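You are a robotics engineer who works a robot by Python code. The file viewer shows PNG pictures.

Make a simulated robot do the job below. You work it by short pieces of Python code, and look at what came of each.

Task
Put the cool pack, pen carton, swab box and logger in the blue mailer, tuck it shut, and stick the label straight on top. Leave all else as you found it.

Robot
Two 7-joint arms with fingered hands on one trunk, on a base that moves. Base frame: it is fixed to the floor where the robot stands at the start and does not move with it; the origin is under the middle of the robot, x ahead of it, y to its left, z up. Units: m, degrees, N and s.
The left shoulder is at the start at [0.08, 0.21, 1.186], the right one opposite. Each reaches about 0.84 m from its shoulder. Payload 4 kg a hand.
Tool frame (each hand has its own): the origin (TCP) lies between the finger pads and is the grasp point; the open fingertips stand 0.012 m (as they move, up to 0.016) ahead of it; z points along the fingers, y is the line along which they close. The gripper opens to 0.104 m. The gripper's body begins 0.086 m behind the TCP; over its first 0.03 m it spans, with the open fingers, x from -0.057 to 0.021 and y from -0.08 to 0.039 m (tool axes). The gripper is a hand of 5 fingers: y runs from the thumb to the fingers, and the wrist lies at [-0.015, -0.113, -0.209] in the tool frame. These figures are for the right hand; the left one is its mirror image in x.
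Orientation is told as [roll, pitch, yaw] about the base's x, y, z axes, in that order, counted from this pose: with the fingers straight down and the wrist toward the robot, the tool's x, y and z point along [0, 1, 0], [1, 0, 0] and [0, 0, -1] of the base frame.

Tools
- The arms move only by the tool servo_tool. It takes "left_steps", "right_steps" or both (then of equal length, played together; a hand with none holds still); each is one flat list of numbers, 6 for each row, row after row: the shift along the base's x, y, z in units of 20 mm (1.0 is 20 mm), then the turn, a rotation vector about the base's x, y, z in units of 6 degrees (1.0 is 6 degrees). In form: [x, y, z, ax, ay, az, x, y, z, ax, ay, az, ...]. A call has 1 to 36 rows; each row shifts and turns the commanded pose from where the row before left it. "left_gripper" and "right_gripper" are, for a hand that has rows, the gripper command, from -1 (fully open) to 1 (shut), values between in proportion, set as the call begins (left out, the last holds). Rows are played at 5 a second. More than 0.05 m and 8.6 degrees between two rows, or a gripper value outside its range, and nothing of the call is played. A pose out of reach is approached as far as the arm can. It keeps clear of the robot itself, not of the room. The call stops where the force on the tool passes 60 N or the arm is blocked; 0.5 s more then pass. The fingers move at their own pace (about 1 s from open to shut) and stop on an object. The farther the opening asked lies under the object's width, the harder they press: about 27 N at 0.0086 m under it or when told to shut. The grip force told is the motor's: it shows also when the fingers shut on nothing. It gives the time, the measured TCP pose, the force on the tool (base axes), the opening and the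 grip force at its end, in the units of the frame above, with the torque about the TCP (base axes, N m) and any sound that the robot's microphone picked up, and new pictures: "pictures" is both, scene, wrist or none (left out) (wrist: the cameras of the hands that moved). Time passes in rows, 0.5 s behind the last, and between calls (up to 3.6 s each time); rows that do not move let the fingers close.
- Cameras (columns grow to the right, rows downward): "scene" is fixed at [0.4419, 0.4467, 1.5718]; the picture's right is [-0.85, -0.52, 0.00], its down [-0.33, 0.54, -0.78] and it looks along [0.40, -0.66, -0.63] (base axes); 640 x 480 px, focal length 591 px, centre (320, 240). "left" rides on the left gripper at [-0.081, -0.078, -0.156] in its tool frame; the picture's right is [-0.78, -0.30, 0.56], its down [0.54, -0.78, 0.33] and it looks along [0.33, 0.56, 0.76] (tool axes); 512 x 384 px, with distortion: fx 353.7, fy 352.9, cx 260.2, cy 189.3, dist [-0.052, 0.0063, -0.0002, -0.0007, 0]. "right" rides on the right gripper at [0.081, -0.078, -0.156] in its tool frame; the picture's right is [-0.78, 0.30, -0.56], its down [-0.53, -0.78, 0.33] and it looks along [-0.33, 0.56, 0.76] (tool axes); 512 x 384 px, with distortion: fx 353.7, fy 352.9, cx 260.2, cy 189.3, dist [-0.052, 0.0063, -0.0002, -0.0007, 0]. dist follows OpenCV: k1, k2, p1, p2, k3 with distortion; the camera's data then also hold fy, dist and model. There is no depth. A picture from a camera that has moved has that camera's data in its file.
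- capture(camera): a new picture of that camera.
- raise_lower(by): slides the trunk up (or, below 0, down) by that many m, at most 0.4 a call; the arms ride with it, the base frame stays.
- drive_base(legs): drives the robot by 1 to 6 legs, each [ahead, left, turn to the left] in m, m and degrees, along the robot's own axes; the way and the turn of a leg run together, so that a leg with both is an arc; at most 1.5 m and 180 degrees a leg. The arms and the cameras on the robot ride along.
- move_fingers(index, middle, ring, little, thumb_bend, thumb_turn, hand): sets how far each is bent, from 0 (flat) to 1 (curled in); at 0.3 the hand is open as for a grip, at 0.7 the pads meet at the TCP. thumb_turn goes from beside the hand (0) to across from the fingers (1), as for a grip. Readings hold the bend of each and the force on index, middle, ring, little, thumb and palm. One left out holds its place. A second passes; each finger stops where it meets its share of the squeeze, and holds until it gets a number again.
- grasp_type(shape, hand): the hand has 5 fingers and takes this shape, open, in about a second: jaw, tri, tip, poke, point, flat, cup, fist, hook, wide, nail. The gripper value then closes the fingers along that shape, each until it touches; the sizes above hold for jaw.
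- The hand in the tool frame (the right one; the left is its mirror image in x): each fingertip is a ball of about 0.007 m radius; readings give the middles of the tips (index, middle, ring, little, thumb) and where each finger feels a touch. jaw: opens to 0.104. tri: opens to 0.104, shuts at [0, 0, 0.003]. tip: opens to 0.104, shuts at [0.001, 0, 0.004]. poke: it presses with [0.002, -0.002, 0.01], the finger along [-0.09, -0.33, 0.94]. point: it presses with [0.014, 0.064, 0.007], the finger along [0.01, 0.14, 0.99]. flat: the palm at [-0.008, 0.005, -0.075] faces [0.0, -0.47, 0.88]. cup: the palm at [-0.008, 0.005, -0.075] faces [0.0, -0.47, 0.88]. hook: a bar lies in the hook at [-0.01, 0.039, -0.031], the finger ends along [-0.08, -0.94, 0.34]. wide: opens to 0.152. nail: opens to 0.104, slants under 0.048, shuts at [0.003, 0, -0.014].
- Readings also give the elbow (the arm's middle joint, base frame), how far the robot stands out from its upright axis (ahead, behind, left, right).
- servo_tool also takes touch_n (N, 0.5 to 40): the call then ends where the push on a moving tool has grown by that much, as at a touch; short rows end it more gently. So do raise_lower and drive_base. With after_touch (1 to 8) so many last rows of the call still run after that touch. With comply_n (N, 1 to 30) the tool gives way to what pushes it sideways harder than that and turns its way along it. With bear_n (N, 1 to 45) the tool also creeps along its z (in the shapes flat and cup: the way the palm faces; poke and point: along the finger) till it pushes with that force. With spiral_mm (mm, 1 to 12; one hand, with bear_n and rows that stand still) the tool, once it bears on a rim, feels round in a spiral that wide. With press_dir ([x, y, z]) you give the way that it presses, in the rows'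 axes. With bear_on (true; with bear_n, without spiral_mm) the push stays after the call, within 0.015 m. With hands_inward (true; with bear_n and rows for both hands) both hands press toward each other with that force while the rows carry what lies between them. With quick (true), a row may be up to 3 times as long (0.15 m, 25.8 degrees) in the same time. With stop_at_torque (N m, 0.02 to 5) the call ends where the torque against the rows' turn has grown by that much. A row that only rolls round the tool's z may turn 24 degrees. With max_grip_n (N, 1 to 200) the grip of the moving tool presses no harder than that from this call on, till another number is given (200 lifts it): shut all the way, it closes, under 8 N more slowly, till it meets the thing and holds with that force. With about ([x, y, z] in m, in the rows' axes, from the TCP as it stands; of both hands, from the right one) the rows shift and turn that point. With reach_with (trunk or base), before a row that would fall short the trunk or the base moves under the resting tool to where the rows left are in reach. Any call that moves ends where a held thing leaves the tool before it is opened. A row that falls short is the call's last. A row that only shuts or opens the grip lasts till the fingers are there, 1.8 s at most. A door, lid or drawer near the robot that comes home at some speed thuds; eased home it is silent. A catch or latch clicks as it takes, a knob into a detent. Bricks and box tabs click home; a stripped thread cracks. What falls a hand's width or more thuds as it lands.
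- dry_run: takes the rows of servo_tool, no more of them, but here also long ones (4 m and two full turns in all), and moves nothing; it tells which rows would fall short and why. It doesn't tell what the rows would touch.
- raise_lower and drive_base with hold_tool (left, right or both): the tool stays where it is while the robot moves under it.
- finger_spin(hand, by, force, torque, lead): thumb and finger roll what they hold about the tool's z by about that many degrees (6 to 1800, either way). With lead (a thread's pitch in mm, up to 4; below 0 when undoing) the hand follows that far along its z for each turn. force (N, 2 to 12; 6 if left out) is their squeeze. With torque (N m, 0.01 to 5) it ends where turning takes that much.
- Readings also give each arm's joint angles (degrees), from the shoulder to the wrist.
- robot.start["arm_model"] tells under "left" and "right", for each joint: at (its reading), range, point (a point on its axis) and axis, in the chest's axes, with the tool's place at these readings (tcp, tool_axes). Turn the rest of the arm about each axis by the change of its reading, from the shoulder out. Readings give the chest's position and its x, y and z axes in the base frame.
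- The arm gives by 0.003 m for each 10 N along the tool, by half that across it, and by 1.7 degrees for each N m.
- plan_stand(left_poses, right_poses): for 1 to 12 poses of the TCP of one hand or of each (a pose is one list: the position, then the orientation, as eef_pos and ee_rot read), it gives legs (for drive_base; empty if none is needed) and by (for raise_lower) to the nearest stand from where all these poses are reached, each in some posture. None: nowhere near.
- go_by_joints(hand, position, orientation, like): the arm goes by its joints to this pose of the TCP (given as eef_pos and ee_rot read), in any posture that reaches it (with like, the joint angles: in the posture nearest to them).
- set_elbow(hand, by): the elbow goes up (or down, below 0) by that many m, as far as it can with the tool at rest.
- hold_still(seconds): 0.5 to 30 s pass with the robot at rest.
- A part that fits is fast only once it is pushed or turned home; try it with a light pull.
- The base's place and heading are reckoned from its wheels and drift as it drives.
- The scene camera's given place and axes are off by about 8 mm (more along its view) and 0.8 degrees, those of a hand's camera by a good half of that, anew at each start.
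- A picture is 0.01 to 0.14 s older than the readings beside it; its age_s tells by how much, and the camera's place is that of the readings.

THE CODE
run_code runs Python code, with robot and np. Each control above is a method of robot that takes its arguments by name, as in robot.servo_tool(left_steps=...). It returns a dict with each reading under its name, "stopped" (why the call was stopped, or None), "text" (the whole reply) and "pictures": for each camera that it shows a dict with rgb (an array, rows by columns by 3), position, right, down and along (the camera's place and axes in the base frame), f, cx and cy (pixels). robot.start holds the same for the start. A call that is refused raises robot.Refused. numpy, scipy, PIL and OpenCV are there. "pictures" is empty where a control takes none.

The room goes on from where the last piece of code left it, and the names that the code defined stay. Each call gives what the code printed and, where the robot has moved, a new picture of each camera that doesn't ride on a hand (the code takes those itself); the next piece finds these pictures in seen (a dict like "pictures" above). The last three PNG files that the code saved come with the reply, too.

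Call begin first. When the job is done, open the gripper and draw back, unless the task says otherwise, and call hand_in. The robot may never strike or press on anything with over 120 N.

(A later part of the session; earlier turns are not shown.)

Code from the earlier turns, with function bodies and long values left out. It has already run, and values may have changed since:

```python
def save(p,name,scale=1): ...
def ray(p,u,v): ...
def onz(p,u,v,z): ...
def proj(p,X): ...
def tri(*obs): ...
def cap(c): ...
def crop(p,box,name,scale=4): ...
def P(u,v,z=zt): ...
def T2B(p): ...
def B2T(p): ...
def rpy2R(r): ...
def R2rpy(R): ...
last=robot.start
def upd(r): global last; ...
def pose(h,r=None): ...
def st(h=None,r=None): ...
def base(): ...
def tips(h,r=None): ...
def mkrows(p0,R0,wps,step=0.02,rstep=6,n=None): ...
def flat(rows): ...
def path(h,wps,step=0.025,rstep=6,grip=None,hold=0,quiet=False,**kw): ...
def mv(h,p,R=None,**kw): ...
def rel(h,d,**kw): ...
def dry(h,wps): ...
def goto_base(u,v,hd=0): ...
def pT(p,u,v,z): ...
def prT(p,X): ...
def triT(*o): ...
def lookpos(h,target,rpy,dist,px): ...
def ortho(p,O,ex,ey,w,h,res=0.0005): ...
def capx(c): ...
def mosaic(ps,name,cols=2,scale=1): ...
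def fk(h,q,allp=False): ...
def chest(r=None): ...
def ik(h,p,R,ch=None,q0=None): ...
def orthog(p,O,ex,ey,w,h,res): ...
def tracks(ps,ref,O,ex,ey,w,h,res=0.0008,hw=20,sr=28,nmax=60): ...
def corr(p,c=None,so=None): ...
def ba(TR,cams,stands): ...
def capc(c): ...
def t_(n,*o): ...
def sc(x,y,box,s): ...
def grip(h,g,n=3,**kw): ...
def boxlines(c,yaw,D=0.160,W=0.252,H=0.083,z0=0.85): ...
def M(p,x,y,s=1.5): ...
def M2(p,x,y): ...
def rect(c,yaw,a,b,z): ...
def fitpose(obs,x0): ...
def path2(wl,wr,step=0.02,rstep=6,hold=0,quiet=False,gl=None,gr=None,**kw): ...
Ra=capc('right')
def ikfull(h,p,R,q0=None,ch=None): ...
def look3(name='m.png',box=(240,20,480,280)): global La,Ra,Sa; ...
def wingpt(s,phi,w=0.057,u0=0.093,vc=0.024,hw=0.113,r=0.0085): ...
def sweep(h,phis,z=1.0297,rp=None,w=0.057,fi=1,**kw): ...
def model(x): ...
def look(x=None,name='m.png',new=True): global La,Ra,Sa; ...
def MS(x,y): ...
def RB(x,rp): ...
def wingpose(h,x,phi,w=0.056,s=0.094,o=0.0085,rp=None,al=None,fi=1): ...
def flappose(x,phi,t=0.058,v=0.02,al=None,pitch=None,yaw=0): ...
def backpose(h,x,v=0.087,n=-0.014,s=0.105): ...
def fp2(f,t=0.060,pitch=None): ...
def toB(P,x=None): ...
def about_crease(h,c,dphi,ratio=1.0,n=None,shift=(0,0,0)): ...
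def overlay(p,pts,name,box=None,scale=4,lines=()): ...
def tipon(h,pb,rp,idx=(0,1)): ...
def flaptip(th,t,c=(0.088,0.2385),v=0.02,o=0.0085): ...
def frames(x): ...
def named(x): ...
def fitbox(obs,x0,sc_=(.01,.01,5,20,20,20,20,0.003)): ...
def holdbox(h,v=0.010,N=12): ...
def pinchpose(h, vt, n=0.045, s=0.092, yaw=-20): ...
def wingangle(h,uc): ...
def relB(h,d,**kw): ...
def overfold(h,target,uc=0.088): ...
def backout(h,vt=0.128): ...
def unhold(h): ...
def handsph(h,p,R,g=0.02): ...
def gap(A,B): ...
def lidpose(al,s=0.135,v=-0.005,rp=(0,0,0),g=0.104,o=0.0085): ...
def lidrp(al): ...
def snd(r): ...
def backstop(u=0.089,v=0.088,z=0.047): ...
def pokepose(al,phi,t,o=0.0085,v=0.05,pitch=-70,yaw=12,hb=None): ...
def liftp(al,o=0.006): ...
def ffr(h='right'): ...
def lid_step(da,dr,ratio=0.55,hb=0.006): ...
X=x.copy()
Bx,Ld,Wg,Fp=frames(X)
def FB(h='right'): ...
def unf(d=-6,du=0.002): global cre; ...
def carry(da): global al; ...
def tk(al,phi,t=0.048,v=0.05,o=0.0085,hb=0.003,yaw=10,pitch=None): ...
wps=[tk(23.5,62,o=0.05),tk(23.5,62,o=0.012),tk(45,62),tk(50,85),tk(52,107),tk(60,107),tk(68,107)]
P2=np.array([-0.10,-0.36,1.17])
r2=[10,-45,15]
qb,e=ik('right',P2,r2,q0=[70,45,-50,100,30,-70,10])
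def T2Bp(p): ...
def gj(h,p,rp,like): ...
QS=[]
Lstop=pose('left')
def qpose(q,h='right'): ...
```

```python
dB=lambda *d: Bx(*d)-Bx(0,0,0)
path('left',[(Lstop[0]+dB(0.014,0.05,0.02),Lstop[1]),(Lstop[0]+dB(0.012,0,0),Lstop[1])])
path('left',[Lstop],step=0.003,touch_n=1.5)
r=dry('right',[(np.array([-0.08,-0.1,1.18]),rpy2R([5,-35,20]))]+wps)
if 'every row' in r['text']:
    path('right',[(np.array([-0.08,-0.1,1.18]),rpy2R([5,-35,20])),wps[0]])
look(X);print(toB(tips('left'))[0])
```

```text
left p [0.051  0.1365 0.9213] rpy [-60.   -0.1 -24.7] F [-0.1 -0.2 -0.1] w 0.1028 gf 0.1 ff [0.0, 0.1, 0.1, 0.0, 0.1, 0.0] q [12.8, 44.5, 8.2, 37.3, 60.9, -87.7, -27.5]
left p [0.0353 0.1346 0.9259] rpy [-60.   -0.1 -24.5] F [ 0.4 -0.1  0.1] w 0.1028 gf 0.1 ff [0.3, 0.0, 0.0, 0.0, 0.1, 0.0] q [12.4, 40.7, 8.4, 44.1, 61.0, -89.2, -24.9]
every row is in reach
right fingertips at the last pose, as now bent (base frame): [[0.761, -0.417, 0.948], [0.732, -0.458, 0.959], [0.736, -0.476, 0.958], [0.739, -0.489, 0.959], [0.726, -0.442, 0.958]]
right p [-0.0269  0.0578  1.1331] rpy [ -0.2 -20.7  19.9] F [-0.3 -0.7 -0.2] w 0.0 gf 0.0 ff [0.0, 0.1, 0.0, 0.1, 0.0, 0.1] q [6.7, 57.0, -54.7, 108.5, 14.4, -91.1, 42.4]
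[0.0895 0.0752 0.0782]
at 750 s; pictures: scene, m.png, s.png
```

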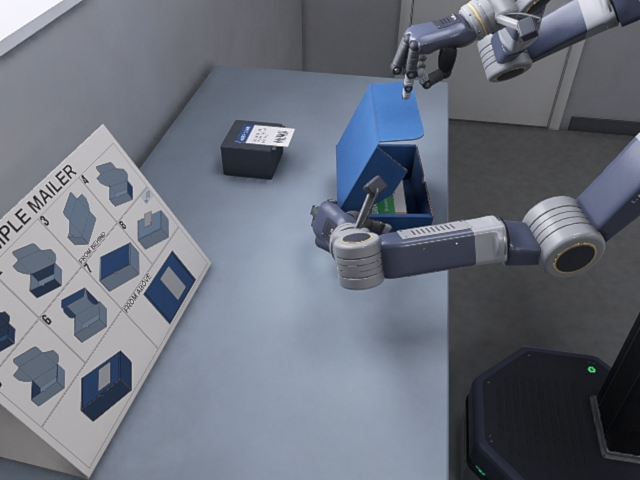

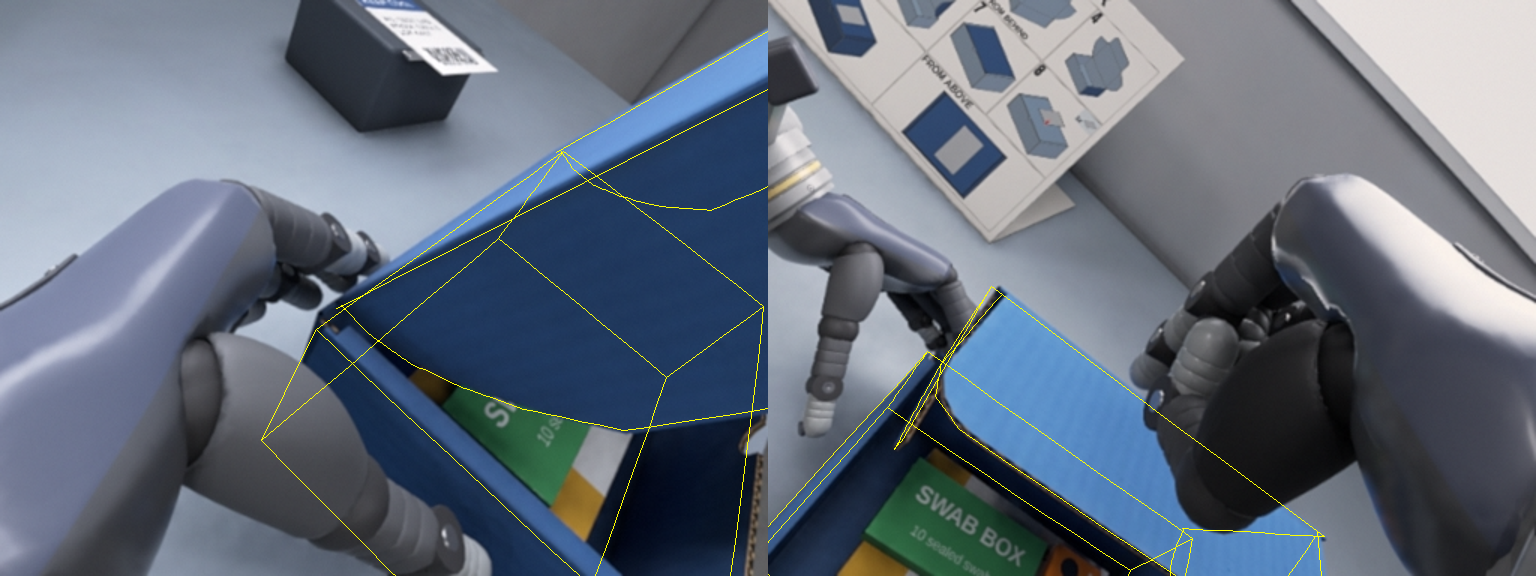

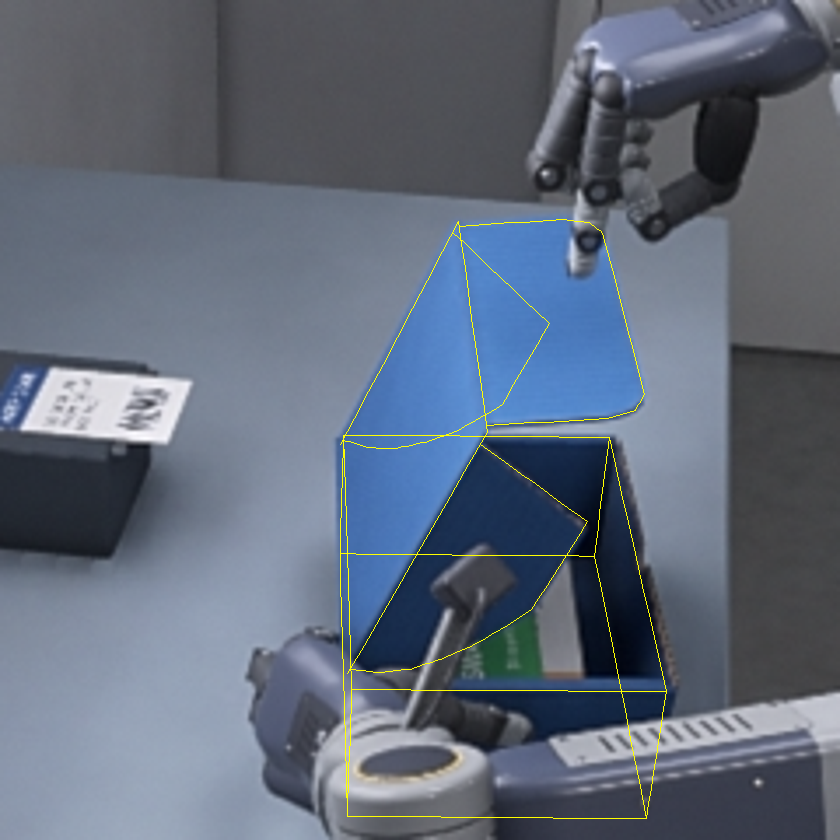

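```python
def rep(tag=''):
    F,Tq=FB();print(tag,'tip',toB(tips('right'))[0],'F',F.round(1),'ff',ffr()[:5],'L',ffr('left')[:5])
path('right',[tk(23.5,62,o=0.010)],step=0.01,quiet=True);rep()
for a_,f_ in [(29,66),(35,71),(40,78),(44,86),(47,94),(50,101),(52,105)]:
    path('right',[tk(a_,f_)],step=0.006,rstep=3,quiet=True,hold=2);rep((a_,f_))
X[3]=52;X[6]=105
look(X)
```

```text
tip [-0.0265  0.0527  0.2406] F [-1.3 -0.8  0. ] ff [0.  0.1 0.  0.  0.1] L [0.  0.  0.1 0.  0. ]
(29, 66) tip [-0.0417  0.0506  0.2258] F [ 0.3 -0.2  0.1] ff [0.1 0.1 0.  0.  0. ] L [0.  0.1 0.  0.  0. ]
(35, 71) tip [-0.0555  0.0493  0.2062] F [-1.   0.   0.7] ff [0.8 0.  0.  0.1 0.1] L [0.  0.  0.  0.1 0. ]
(40, 78) tip [-0.0665  0.0495  0.1887] F [-0.9 -0.6  1.5] ff [1. 0. 0. 0. 0.] L [0. 0. 0. 0. 0.]
(44, 86) tip [-0.0702  0.0486  0.171 ] F [-0.1 -0.4  0.4] ff [1.2 0.1 0.  0.  0. ] L [0.1 0.1 0.  0.  0. ]
(47, 94) tip [-0.0656  0.0493  0.1606] F [-1.1  0.2  1. ] ff [1.6 0.1 0.1 0.1 0. ] L [0.3 0.1 0.  0.  0.1]
(50, 101) tip [-0.0762  0.0505  0.1418] F [-1.7 -0.1  0.6] ff [1.6 0.1 0.  0.  0.1] L [0.1 0.  0.  0.  0. ]
(52, 105) tip [-0.0743  0.0522  0.133 ] F [-1.9  0.1  1.7] ff [2.4 0.  0.  0.  0. ] L [0.1 0.1 0.  0.  0.1]
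at 761 s; pictures: scene, m.png, s.png
```

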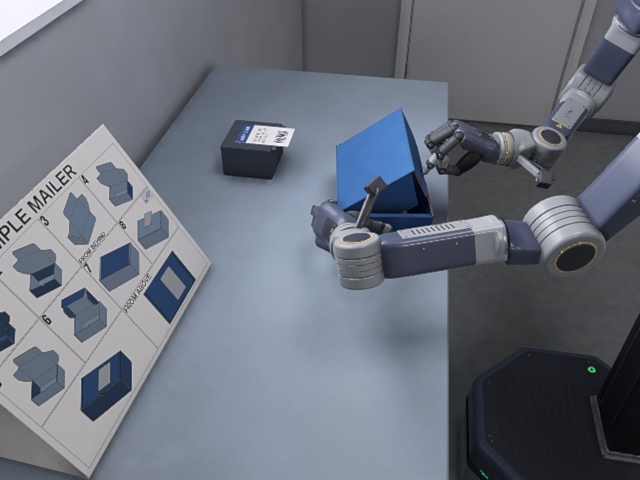

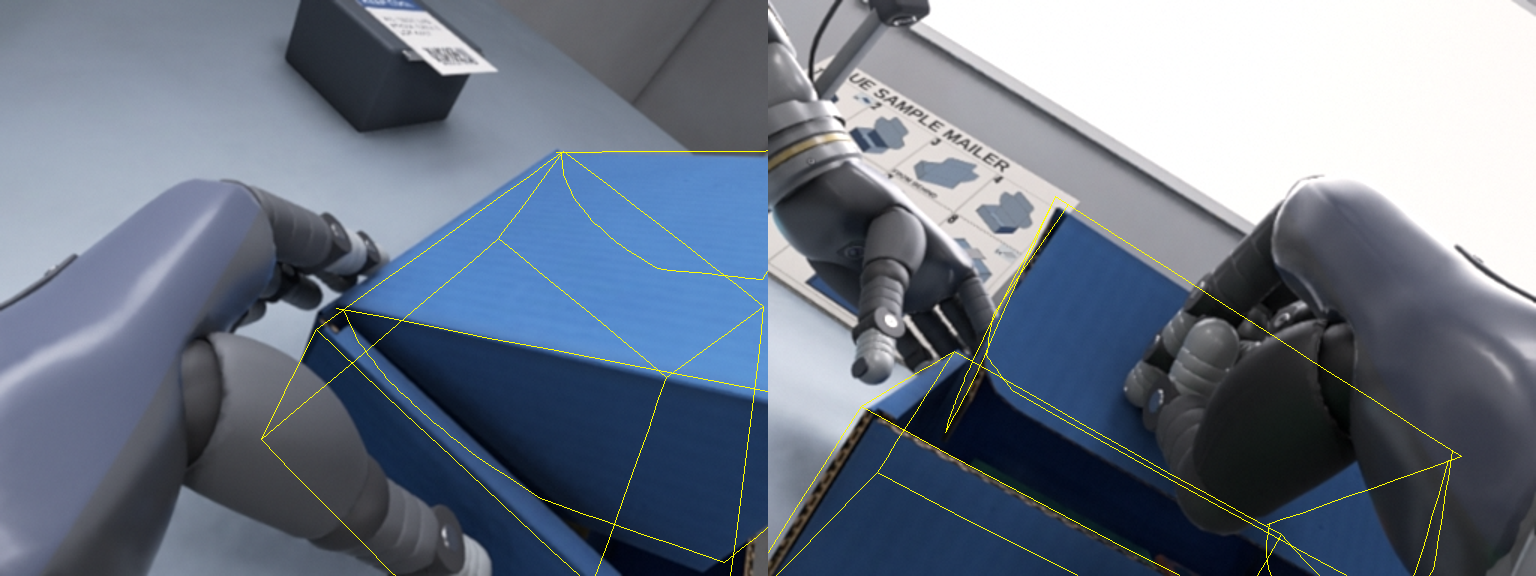

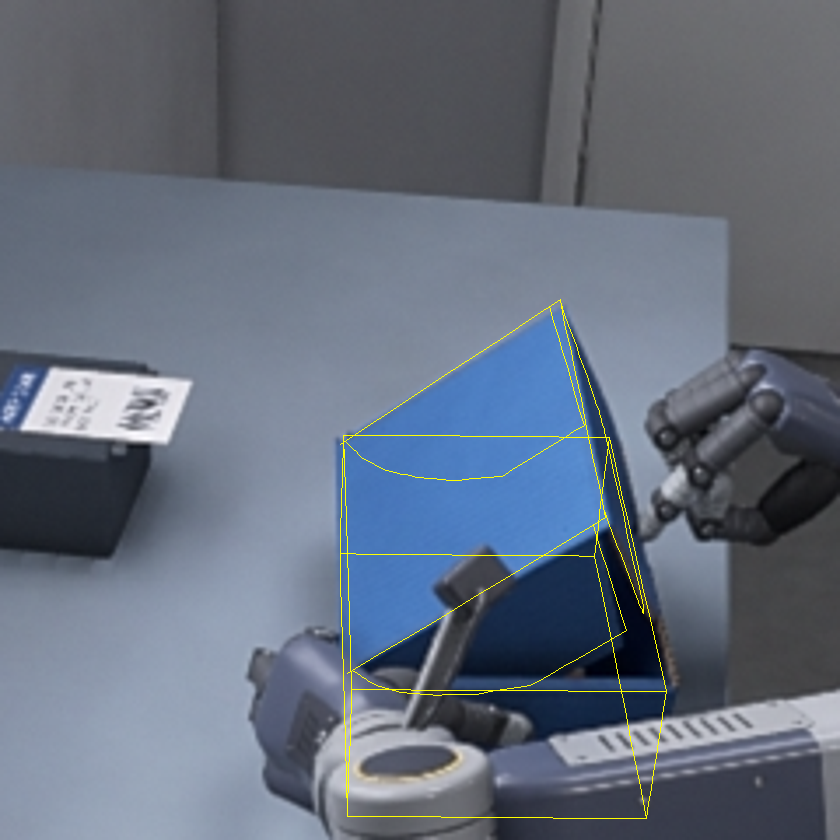

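```python
for a_,f_ in [(55,106),(58,106)]:
    path('right',[tk(a_,f_)],step=0.004,rstep=3,quiet=True,hold=2);rep((a_,f_));print(toB(tk(a_,f_)[0]),toB(pose('right')[0]))
X[3]=59;X[6]=105
look(X);st('right')
overlay(Ra,[],'r.png',(40,150,340,384),3.5,())
```

```text
(55, 106) tip [-0.072   0.05    0.1281] F [-2.6 -0.2  1.7] ff [2.6 0.1 0.  0.  0. ] L [0.3 0.  0.  0.  0. ]
[-0.0713  0.0478  0.132 ] [-0.07    0.0475  0.1333]
(58, 106) tip [-0.0748  0.049   0.118 ] F [-0.8  0.6  1.5] ff [1.6 0.  0.  0.  0.1] L [0.2 0.  0.1 0.  0. ]
[-0.0735  0.0478  0.124 ] [-0.0723  0.0465  0.1229]
right p [-0.0716  0.0501  0.9729] rpy [ -0.4 -65.   20. ] F [-0.9  0.5  1.5] w 0.0 gf 0.0 ff [1.6, 0.0, 0.0, 0.0, 0.1, 0.1] q [61.2, 23.5, -129.1, 94.0, -96.5, -51.9, 114.0]
at 763 s; pictures: scene, m.png, s.png, r.png
```

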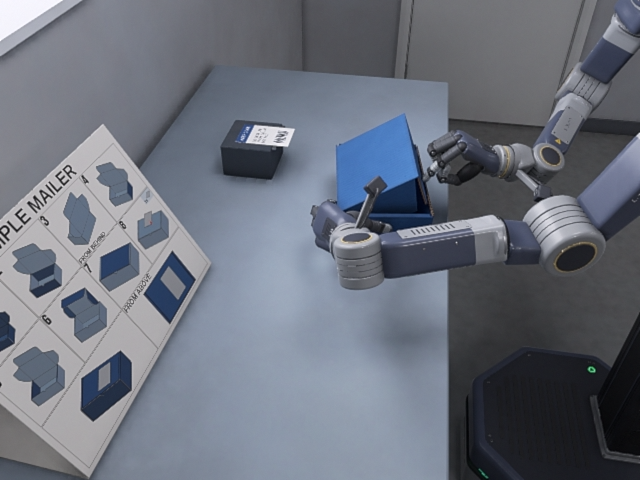

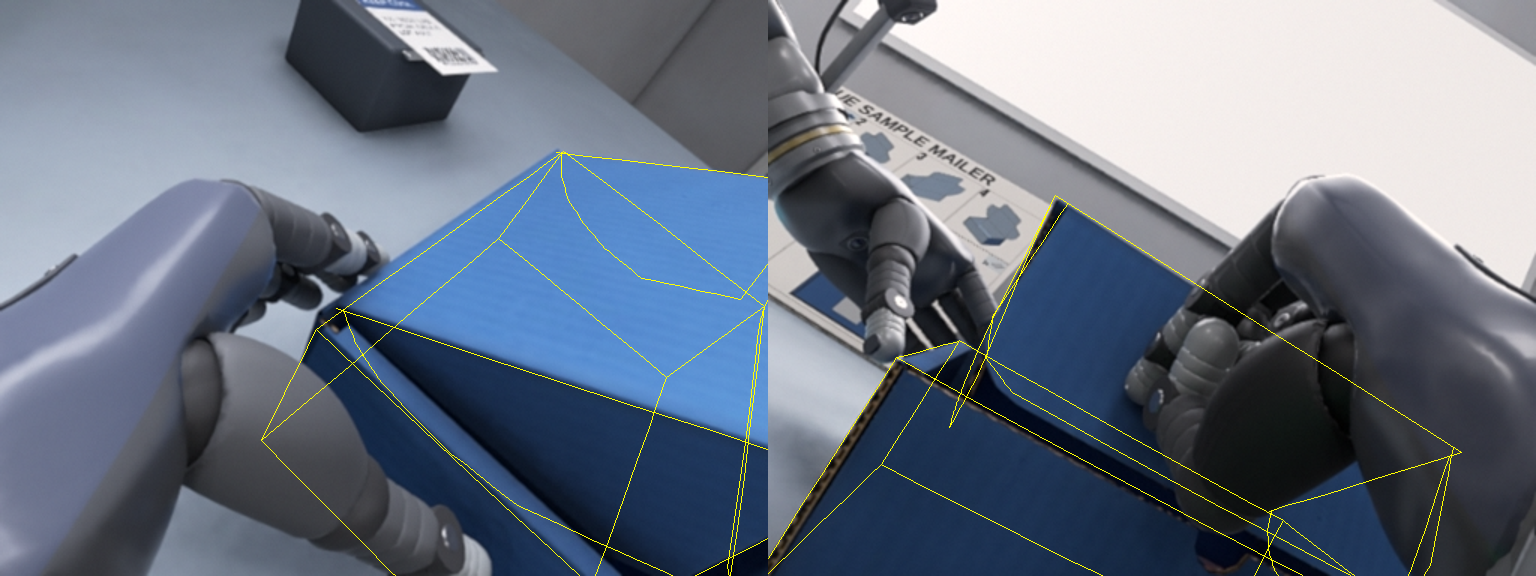

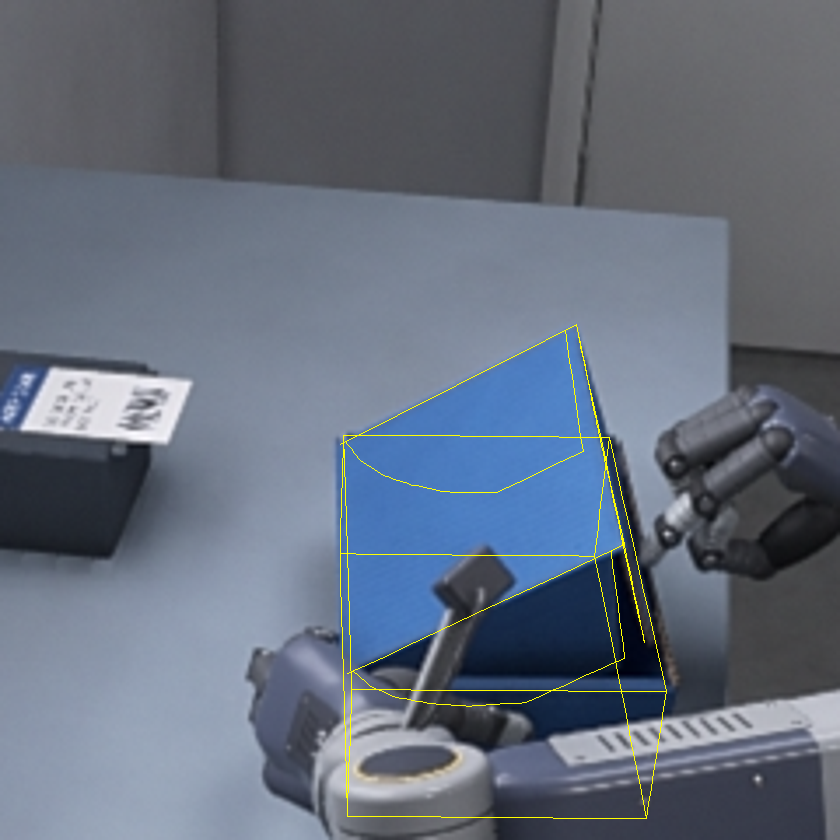

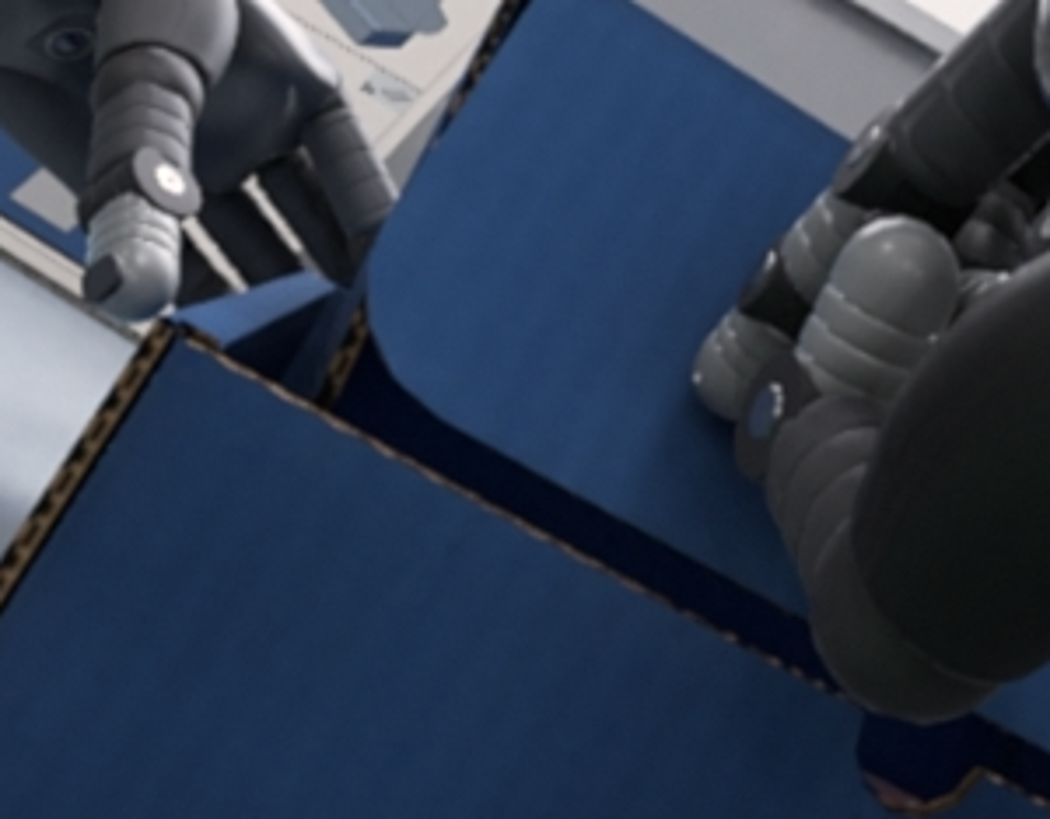

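```python
for a_,f_ in [(61,106),(64,106),(67,105.5)]:
    path('right',[tk(a_,f_,pitch=-65)],step=0.004,rstep=3,quiet=True,hold=2);rep((a_,f_))
    if FB()[0][2]>4: break
X[3]=68;X[6]=104
look(X);st('right')
overlay(Ra,[],'r.png',(40,150,340,384),3.5,())
```

```text
(61, 106) tip [-0.0792  0.0517  0.1124] F [-0.9 -0.3  0.6] ff [2.3 0.1 0.  0.  0. ] L [0.3 0.1 0.1 0.  0. ]
(64, 106) tip [-0.0799  0.0511  0.1024] F [-1.2 -0.3  1.3] ff [1.6 0.1 0.  0.  0. ] L [0.1 0.1 0.1 0.  0. ]
(67, 105.5) tip [-0.0817  0.0525  0.0937] F [-0.9  0.3  0.8] ff [1.4 0.1 0.  0.  0. ] L [0.2 0.  0.  0.1 0. ]
right p [-0.0771  0.052   0.9505] rpy [ -0.4 -64.9  19.9] F [-0.9  0.1  0.8] w 0.0 gf 0.0 ff [1.4, 0.1, 0.0, 0.0, 0.0, 0.0] q [60.7, 23.2, -130.7, 90.0, -99.1, -54.4, 118.2]
at 766 s; pictures: scene, m.png, s.png, r.png
```

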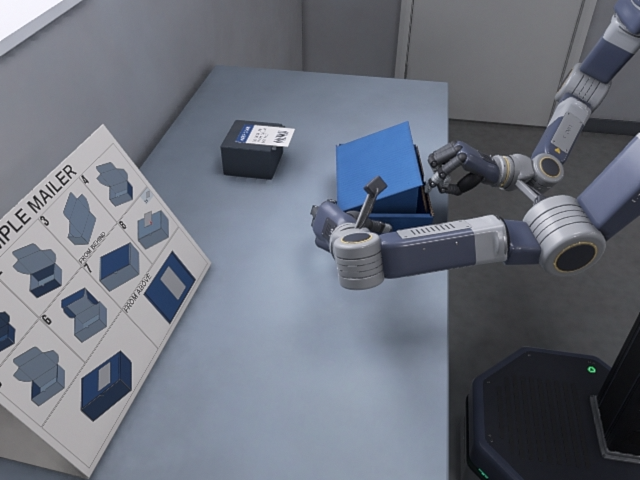

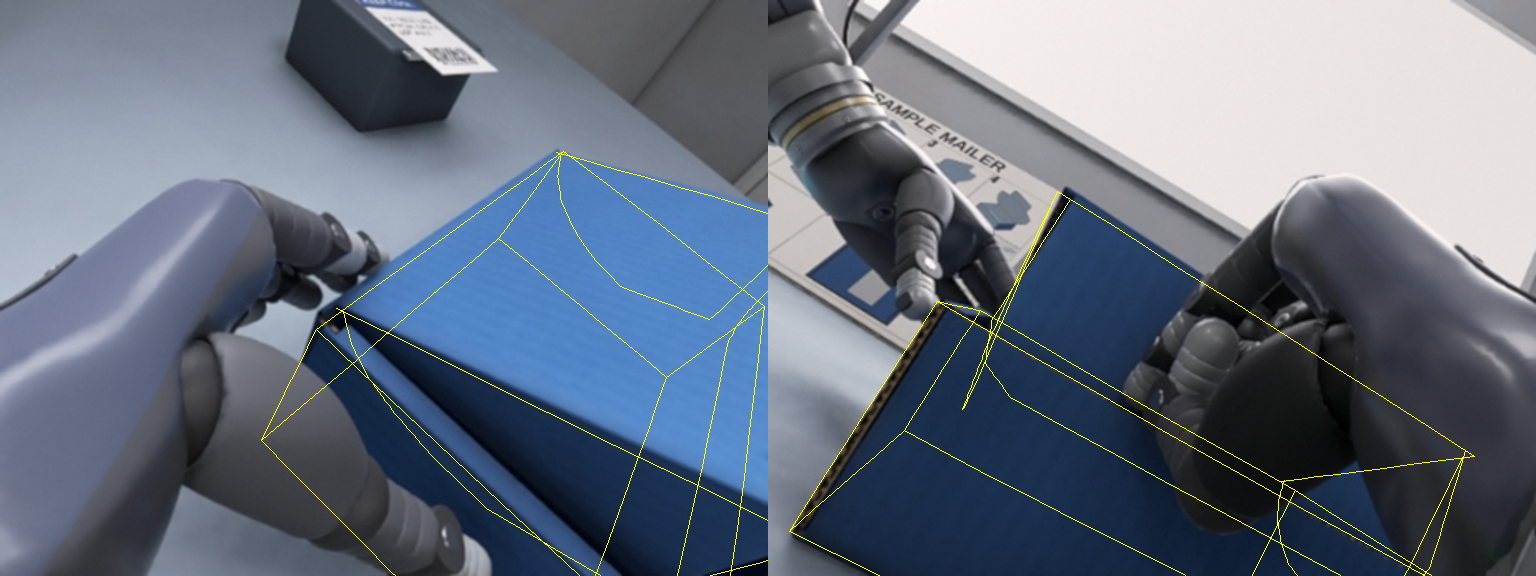

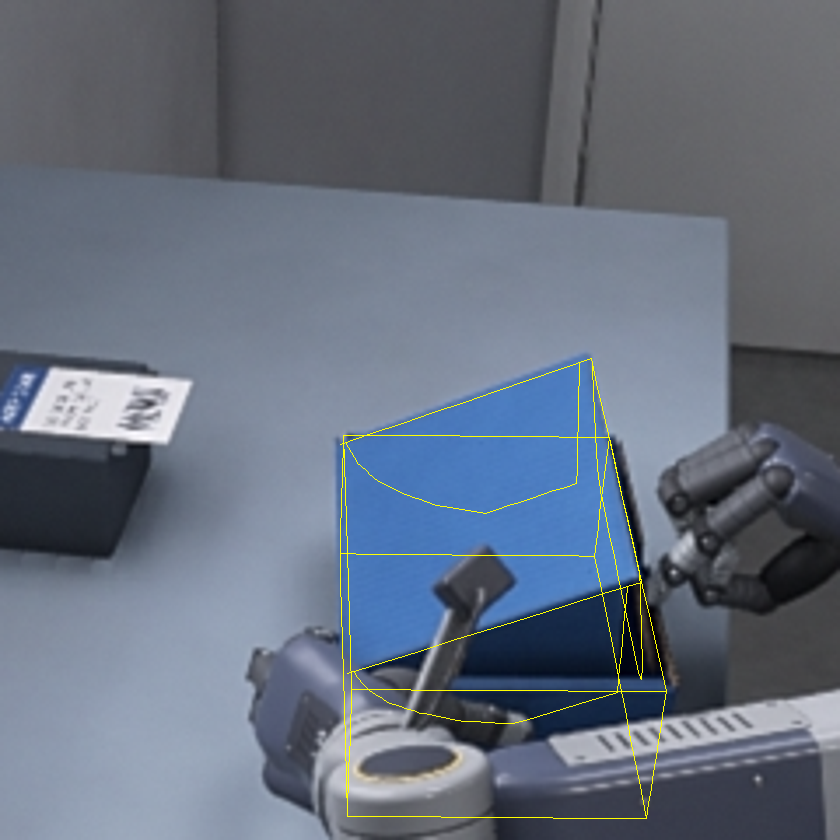

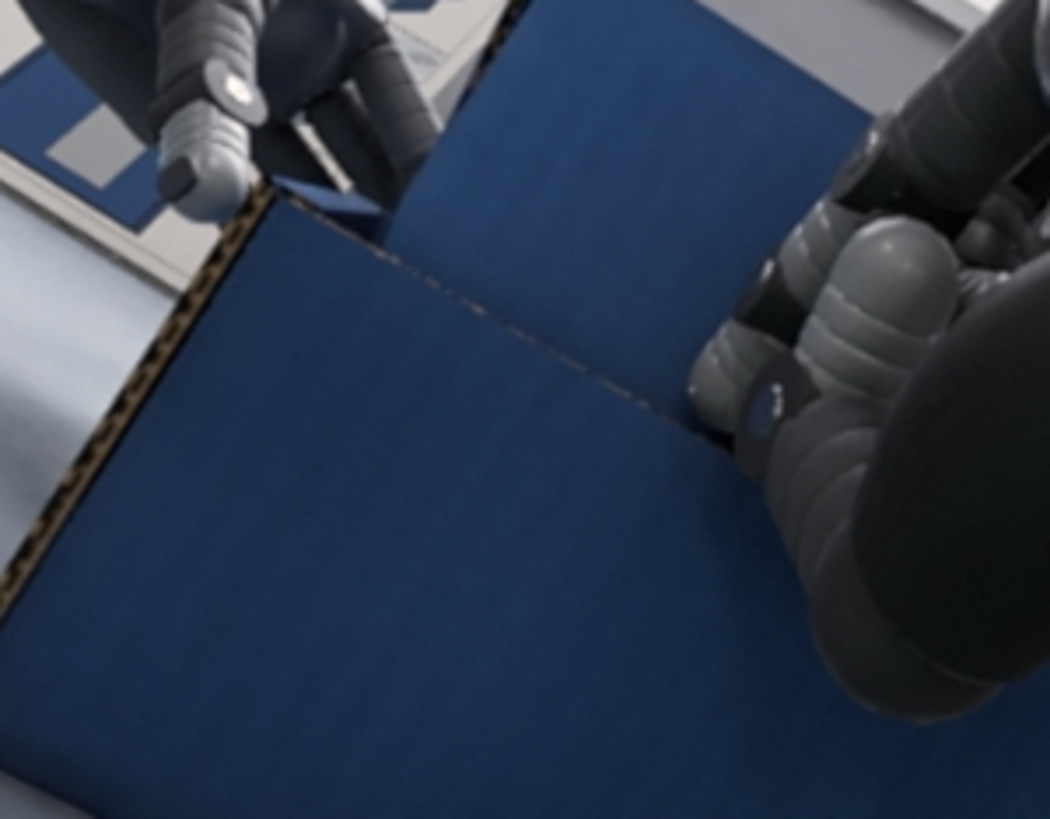

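```python
Rl=RB(X,[-40,-5,-25])
def lpress(al,s=0.12,v=0.045,o=0.0085,R=None):
    x=X.copy();x[3]=al;R=Rl if R is None else R
    return frames(x)[1](s,v,-o)-R@np.array([-0.0021,0.0032,0.0038]),R
p,R=lpress(67,o=0.04)
print('cam',toB(p+R@np.array([-0.081,-0.078,-0.156])),'wrist',toB(p+R@np.array([0.015,-0.113,-0.209])))
pr,Rr=pose('right');print('rcam',toB(pr+Rr@np.array([0.081,-0.078,-0.156])))
w0=[(Lstop[0]+dB(0.015,0.02,0.01),Lstop[1]),(Lstop[0]+dB(0.0,0.05,0.11),Lstop[1])]
r=dry('left',w0+[(p,R),lpress(67),lpress(91)])
if 'every row' in r['text']:
    path('left',w0,quiet=True)
    upd(robot.grasp_type(shape='poke',hand='left'))
    path('left',[(p,R)]);rep()
    X[3]=66.5
    look(X);print(toB(tips('left')))
```

```text
cam [-0.0828  0.1239  0.3351] wrist [-0.0672  0.2354  0.311 ]
rcam [-0.2629  0.0996  0.0958]
every row is in reach
left fingertips at the last pose, as now bent (base frame): [[0.847, -0.401, 0.949], [0.85, -0.388, 0.939], [0.85, -0.372, 0.931], [0.843, -0.349, 0.935], [0.733, -0.408, 0.936]]
left p [-0.0179  0.0624  1.021 ] rpy [-40.1  -5.1 -15. ] F [0.  0.  0.5] w 0.0 gf 0.0 ff [0.0, 0.1, 0.1, 0.0, 0.0, 0.1] q [1.2, 24.7, 1.6, 97.1, 43.2, -84.0, 5.3]
 tip [-0.079   0.0515  0.0956] F [-1.2  1.   0.4] ff [1.2 0.  0.1 0.1 0. ] L [0.  0.1 0.1 0.  0. ]
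[[-0.018   0.0457  0.1705]
 [-0.0077  0.0863  0.2006]
 [-0.0026  0.1033  0.1964]
 [ 0.0016  0.115   0.193 ]
 [-0.014   0.0723  0.2057]]
at 773 s; pictures: scene, m.png, s.png
```

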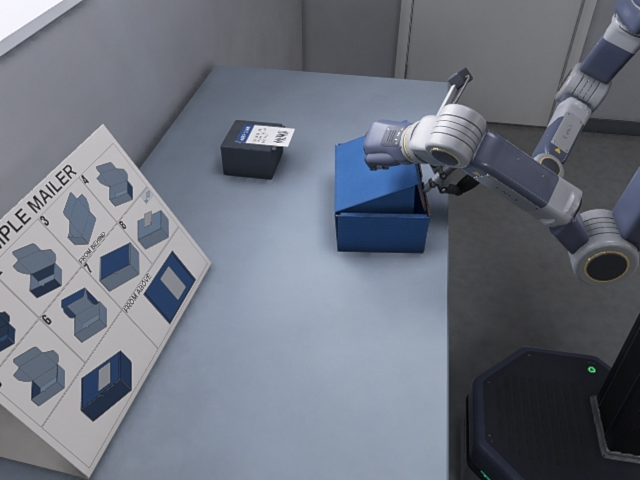

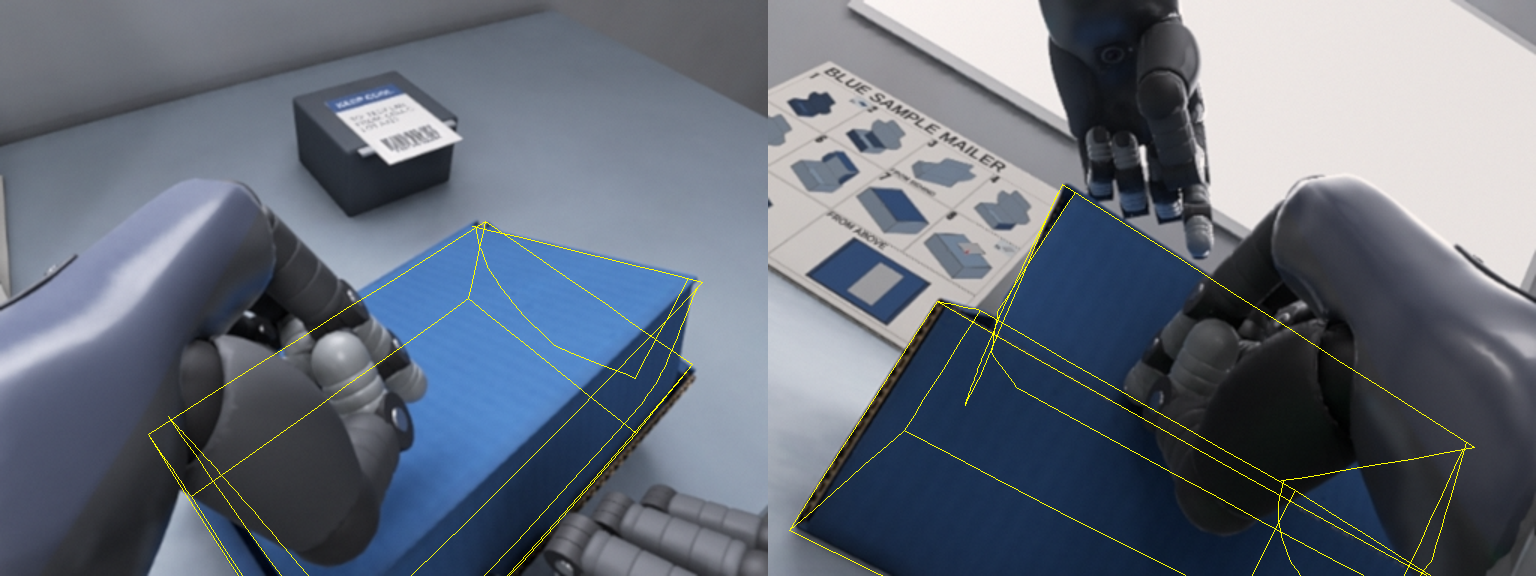

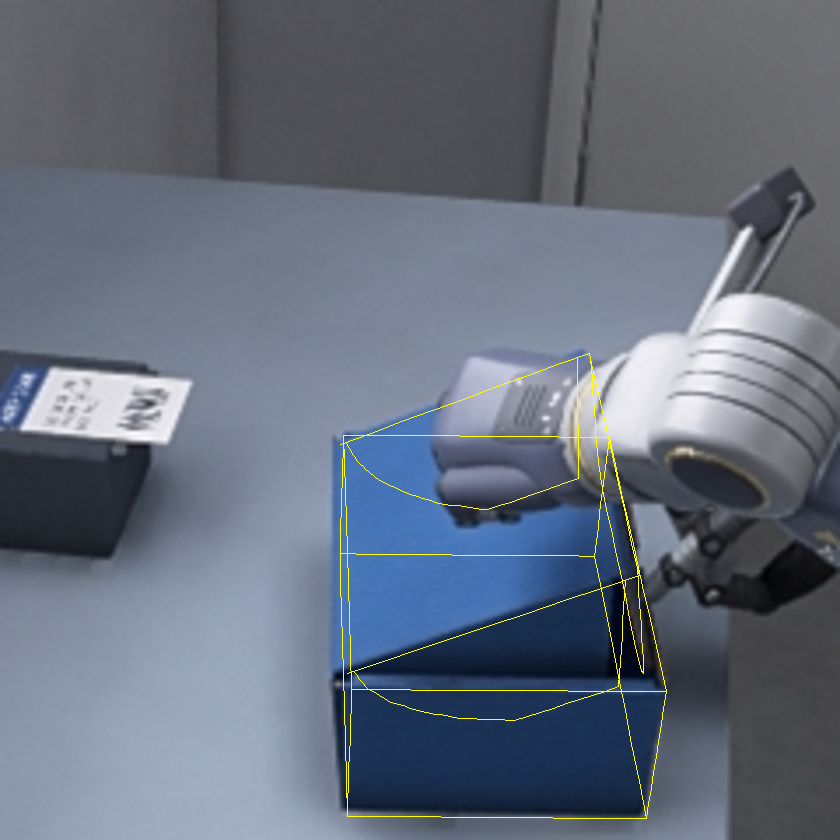

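```python
X[0]=0.0105;X[1]=0.017;X[2]=9.2;X[7]=0.003
Bx=frames(X)[0]
def repl(tag=''):
    F,Tq=FB('left');print(tag,'Ltip',toB(tips('left'))[0],'F',F.round(1),'ff',ffr('left')[:5],'R',ffr()[0])
path('left',[lpress(66,o=0.012),lpress(68)],step=0.005,quiet=True,hold=2);repl(68)
relB('right',[-0.012,0,0.004],step=0.004)
relB('right',[-0.03,-0.02,0.0])
repl('free')
for a_ in (72,76,80,84,87,89):
    path('left',[lpress(a_)],step=0.004,quiet=True,hold=2,touch_n=6);repl(a_)
    if last['stopped'] or ffr('left').max()>7: break
X[3]=89;X[6]=90
look(X)
```

```text
68 Ltip [-0.026   0.0466  0.1401] F [ 0.3 -0.1  0.7] ff [1.2 0.1 0.  0.1 0.1] R 2.2
right p [-0.0874  0.0467  0.954 ] rpy [ -0.4 -64.9  20. ] F [-0.4 -0.6  0.2] w 0.0 gf 0.1 ff [0.1, 0.1, 0.0, 0.1, 0.0, 0.0] q [61.9, 24.6, -134.1, 92.0, -97.8, -56.6, 116.9]
right p [-0.1152  0.0255  0.9547] rpy [ -0.4 -64.9  19.9] F [-0.6  0.1  0.7] w 0.0 gf 0.0 ff [0.1, 0.0, 0.0, 0.0, 0.0, 0.1] q [66.6, 30.2, -144.3, 96.5, -96.4, -62.8, 117.4]
free Ltip [-0.0259  0.0457  0.1389] F [ 0.6 -0.9  0.9] ff [1.  0.  0.1 0.1 0. ] R 0.1
72 Ltip [-0.0354  0.0478  0.1337] F [ 0.3 -0.2 -0.3] ff [0.3 0.  0.  0.1 0. ] R 0.0
76 Ltip [-0.0358  0.046   0.1225] F [-0.7  0.2  1.5] ff [0.6 0.  0.  0.  0. ] R 0.1
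80 Ltip [-0.0367  0.0453  0.1172] F [0.6 0.1 2.1] ff [1.6 0.  0.  0.  0. ] R 0.0
84 Ltip [-0.0411  0.0489  0.1072] F [ 0.8 -0.4  1.5] ff [1.5 0.  0.  0.  0. ] R 0.0
87 Ltip [-0.0429  0.0487  0.1004] F [-0.4  1.1  1.3] ff [1.3 0.  0.  0.1 0. ] R 0.0
89 Ltip [-0.038   0.0438  0.0951] F [-0.5  0.9  1.3] ff [0.8 0.  0.  0.  0.1] R 0.0
at 785 s; pictures: scene, m.png, s.png
```

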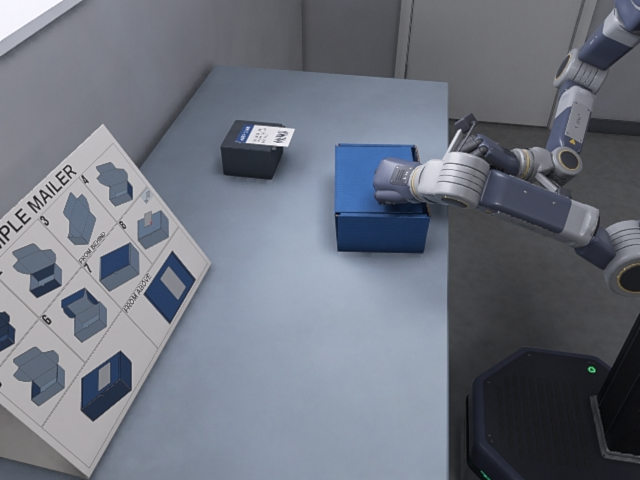

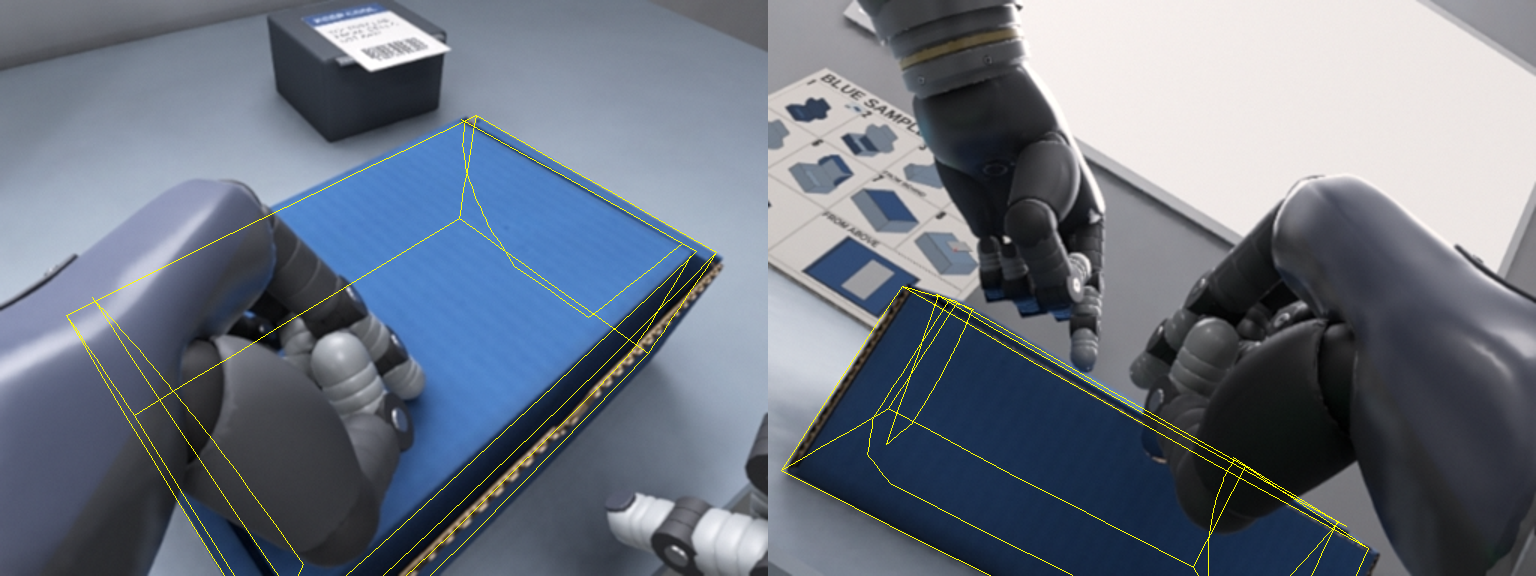

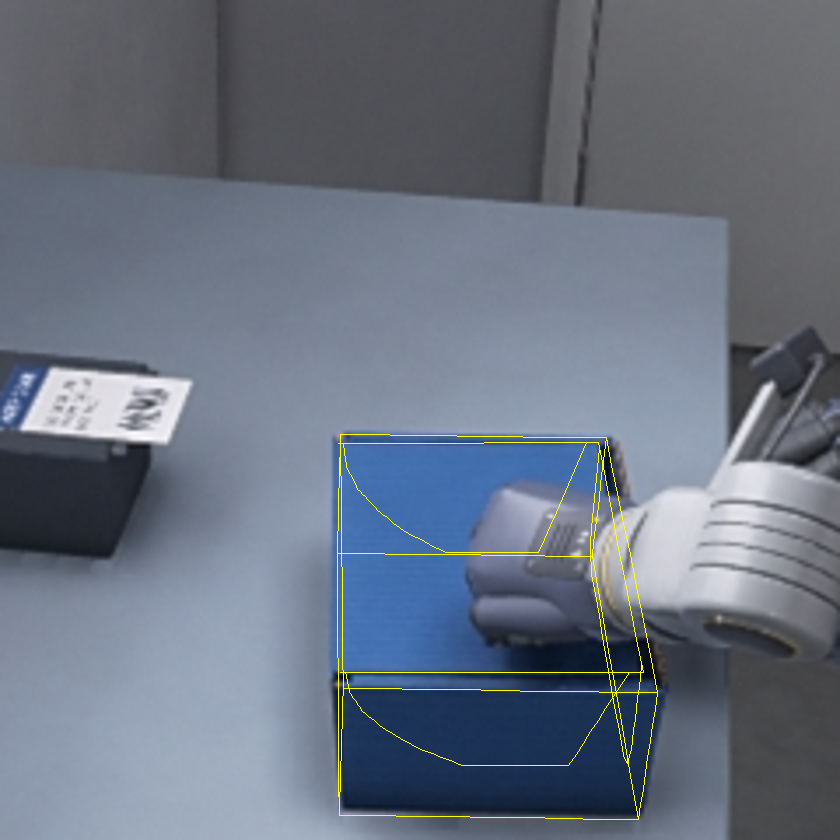

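```python
for a_ in (91,92.5,94):
    r=path('left',[lpress(a_)],step=0.002,quiet=True,hold=2,touch_n=5);repl(a_);snd(r)
    if last['stopped'] or ffr('left').max()>5: break
upd(robot.hold_still(seconds=2));repl('held')
for k in range(4):
    relB('left',[0,0,0.003],hold=2,quiet=True);repl('up')
relB('left',[0,0.03,0.06])
X[3]=90;X[6]=86
look(X)
```

```text
91 Ltip [-0.0415  0.0474  0.0937] F [-0.3  1.1  1.7] ff [1.1 0.1 0.2 0.  0. ] R 0.0
[]
92.5 Ltip [-0.0398  0.047   0.0914] F [0.1 0.3 3.8] ff [3.7 0.  0.  0.  0.1] R 0.0
[]
left p [-0.036   0.0608  0.9425] rpy [-39.8  -5.4 -15.2] F [0.8 1.3 1.5] w 0.0 gf 0.0 ff [2.3, 0.0, 0.1, 0.0, 0.1, 0.0] q [0.8, 13.7, 1.6, 94.4, 45.1, -73.7, -4.5]
STOPPED stopped in row 3 (left hand): the force on the tool changed by as much as was asked; the commanded pose now lies on the row's line, as far along as the tool got
94 Ltip [-0.0396  0.0471  0.0915] F [1.  1.1 1.5] ff [2.3 0.  0.1 0.  0.1] R 0.0
[]
held Ltip [-0.0399  0.047   0.0914] F [1.3 0.2 2.6] ff [1.8 0.  0.  0.1 0. ] R 0.0
up Ltip [-0.0402  0.0455  0.0923] F [ 0.7 -0.5  0.3] ff [0.  0.  0.  0.1 0. ] R 0.0
up Ltip [-0.0404  0.0464  0.0958] F [ 0.4 -0.   0.4] ff [0.1 0.1 0.  0.  0.1] R 0.1
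up Ltip [-0.0409  0.0464  0.0985] F [ 0.7  0.  -0.4] ff [0.1 0.  0.1 0.  0. ] R 0.0
up Ltip [-0.0412  0.0478  0.101 ] F [-0.3 -0.4 -0.4] ff [0.  0.  0.  0.1 0.1] R 0.0
left p [-0.0412  0.0887  1.0146] rpy [-40.   -4.9 -15.2] F [ 1.2 -0.2  0.1] w 0.0 gf 0.0 ff [0.0, 0.0, 0.0, 0.0, 0.1, 0.0] q [4.4, 20.4, 3.4, 101.9, 45.4, -87.7, 2.5]
at 794 s; pictures: scene, m.png, s.png
```

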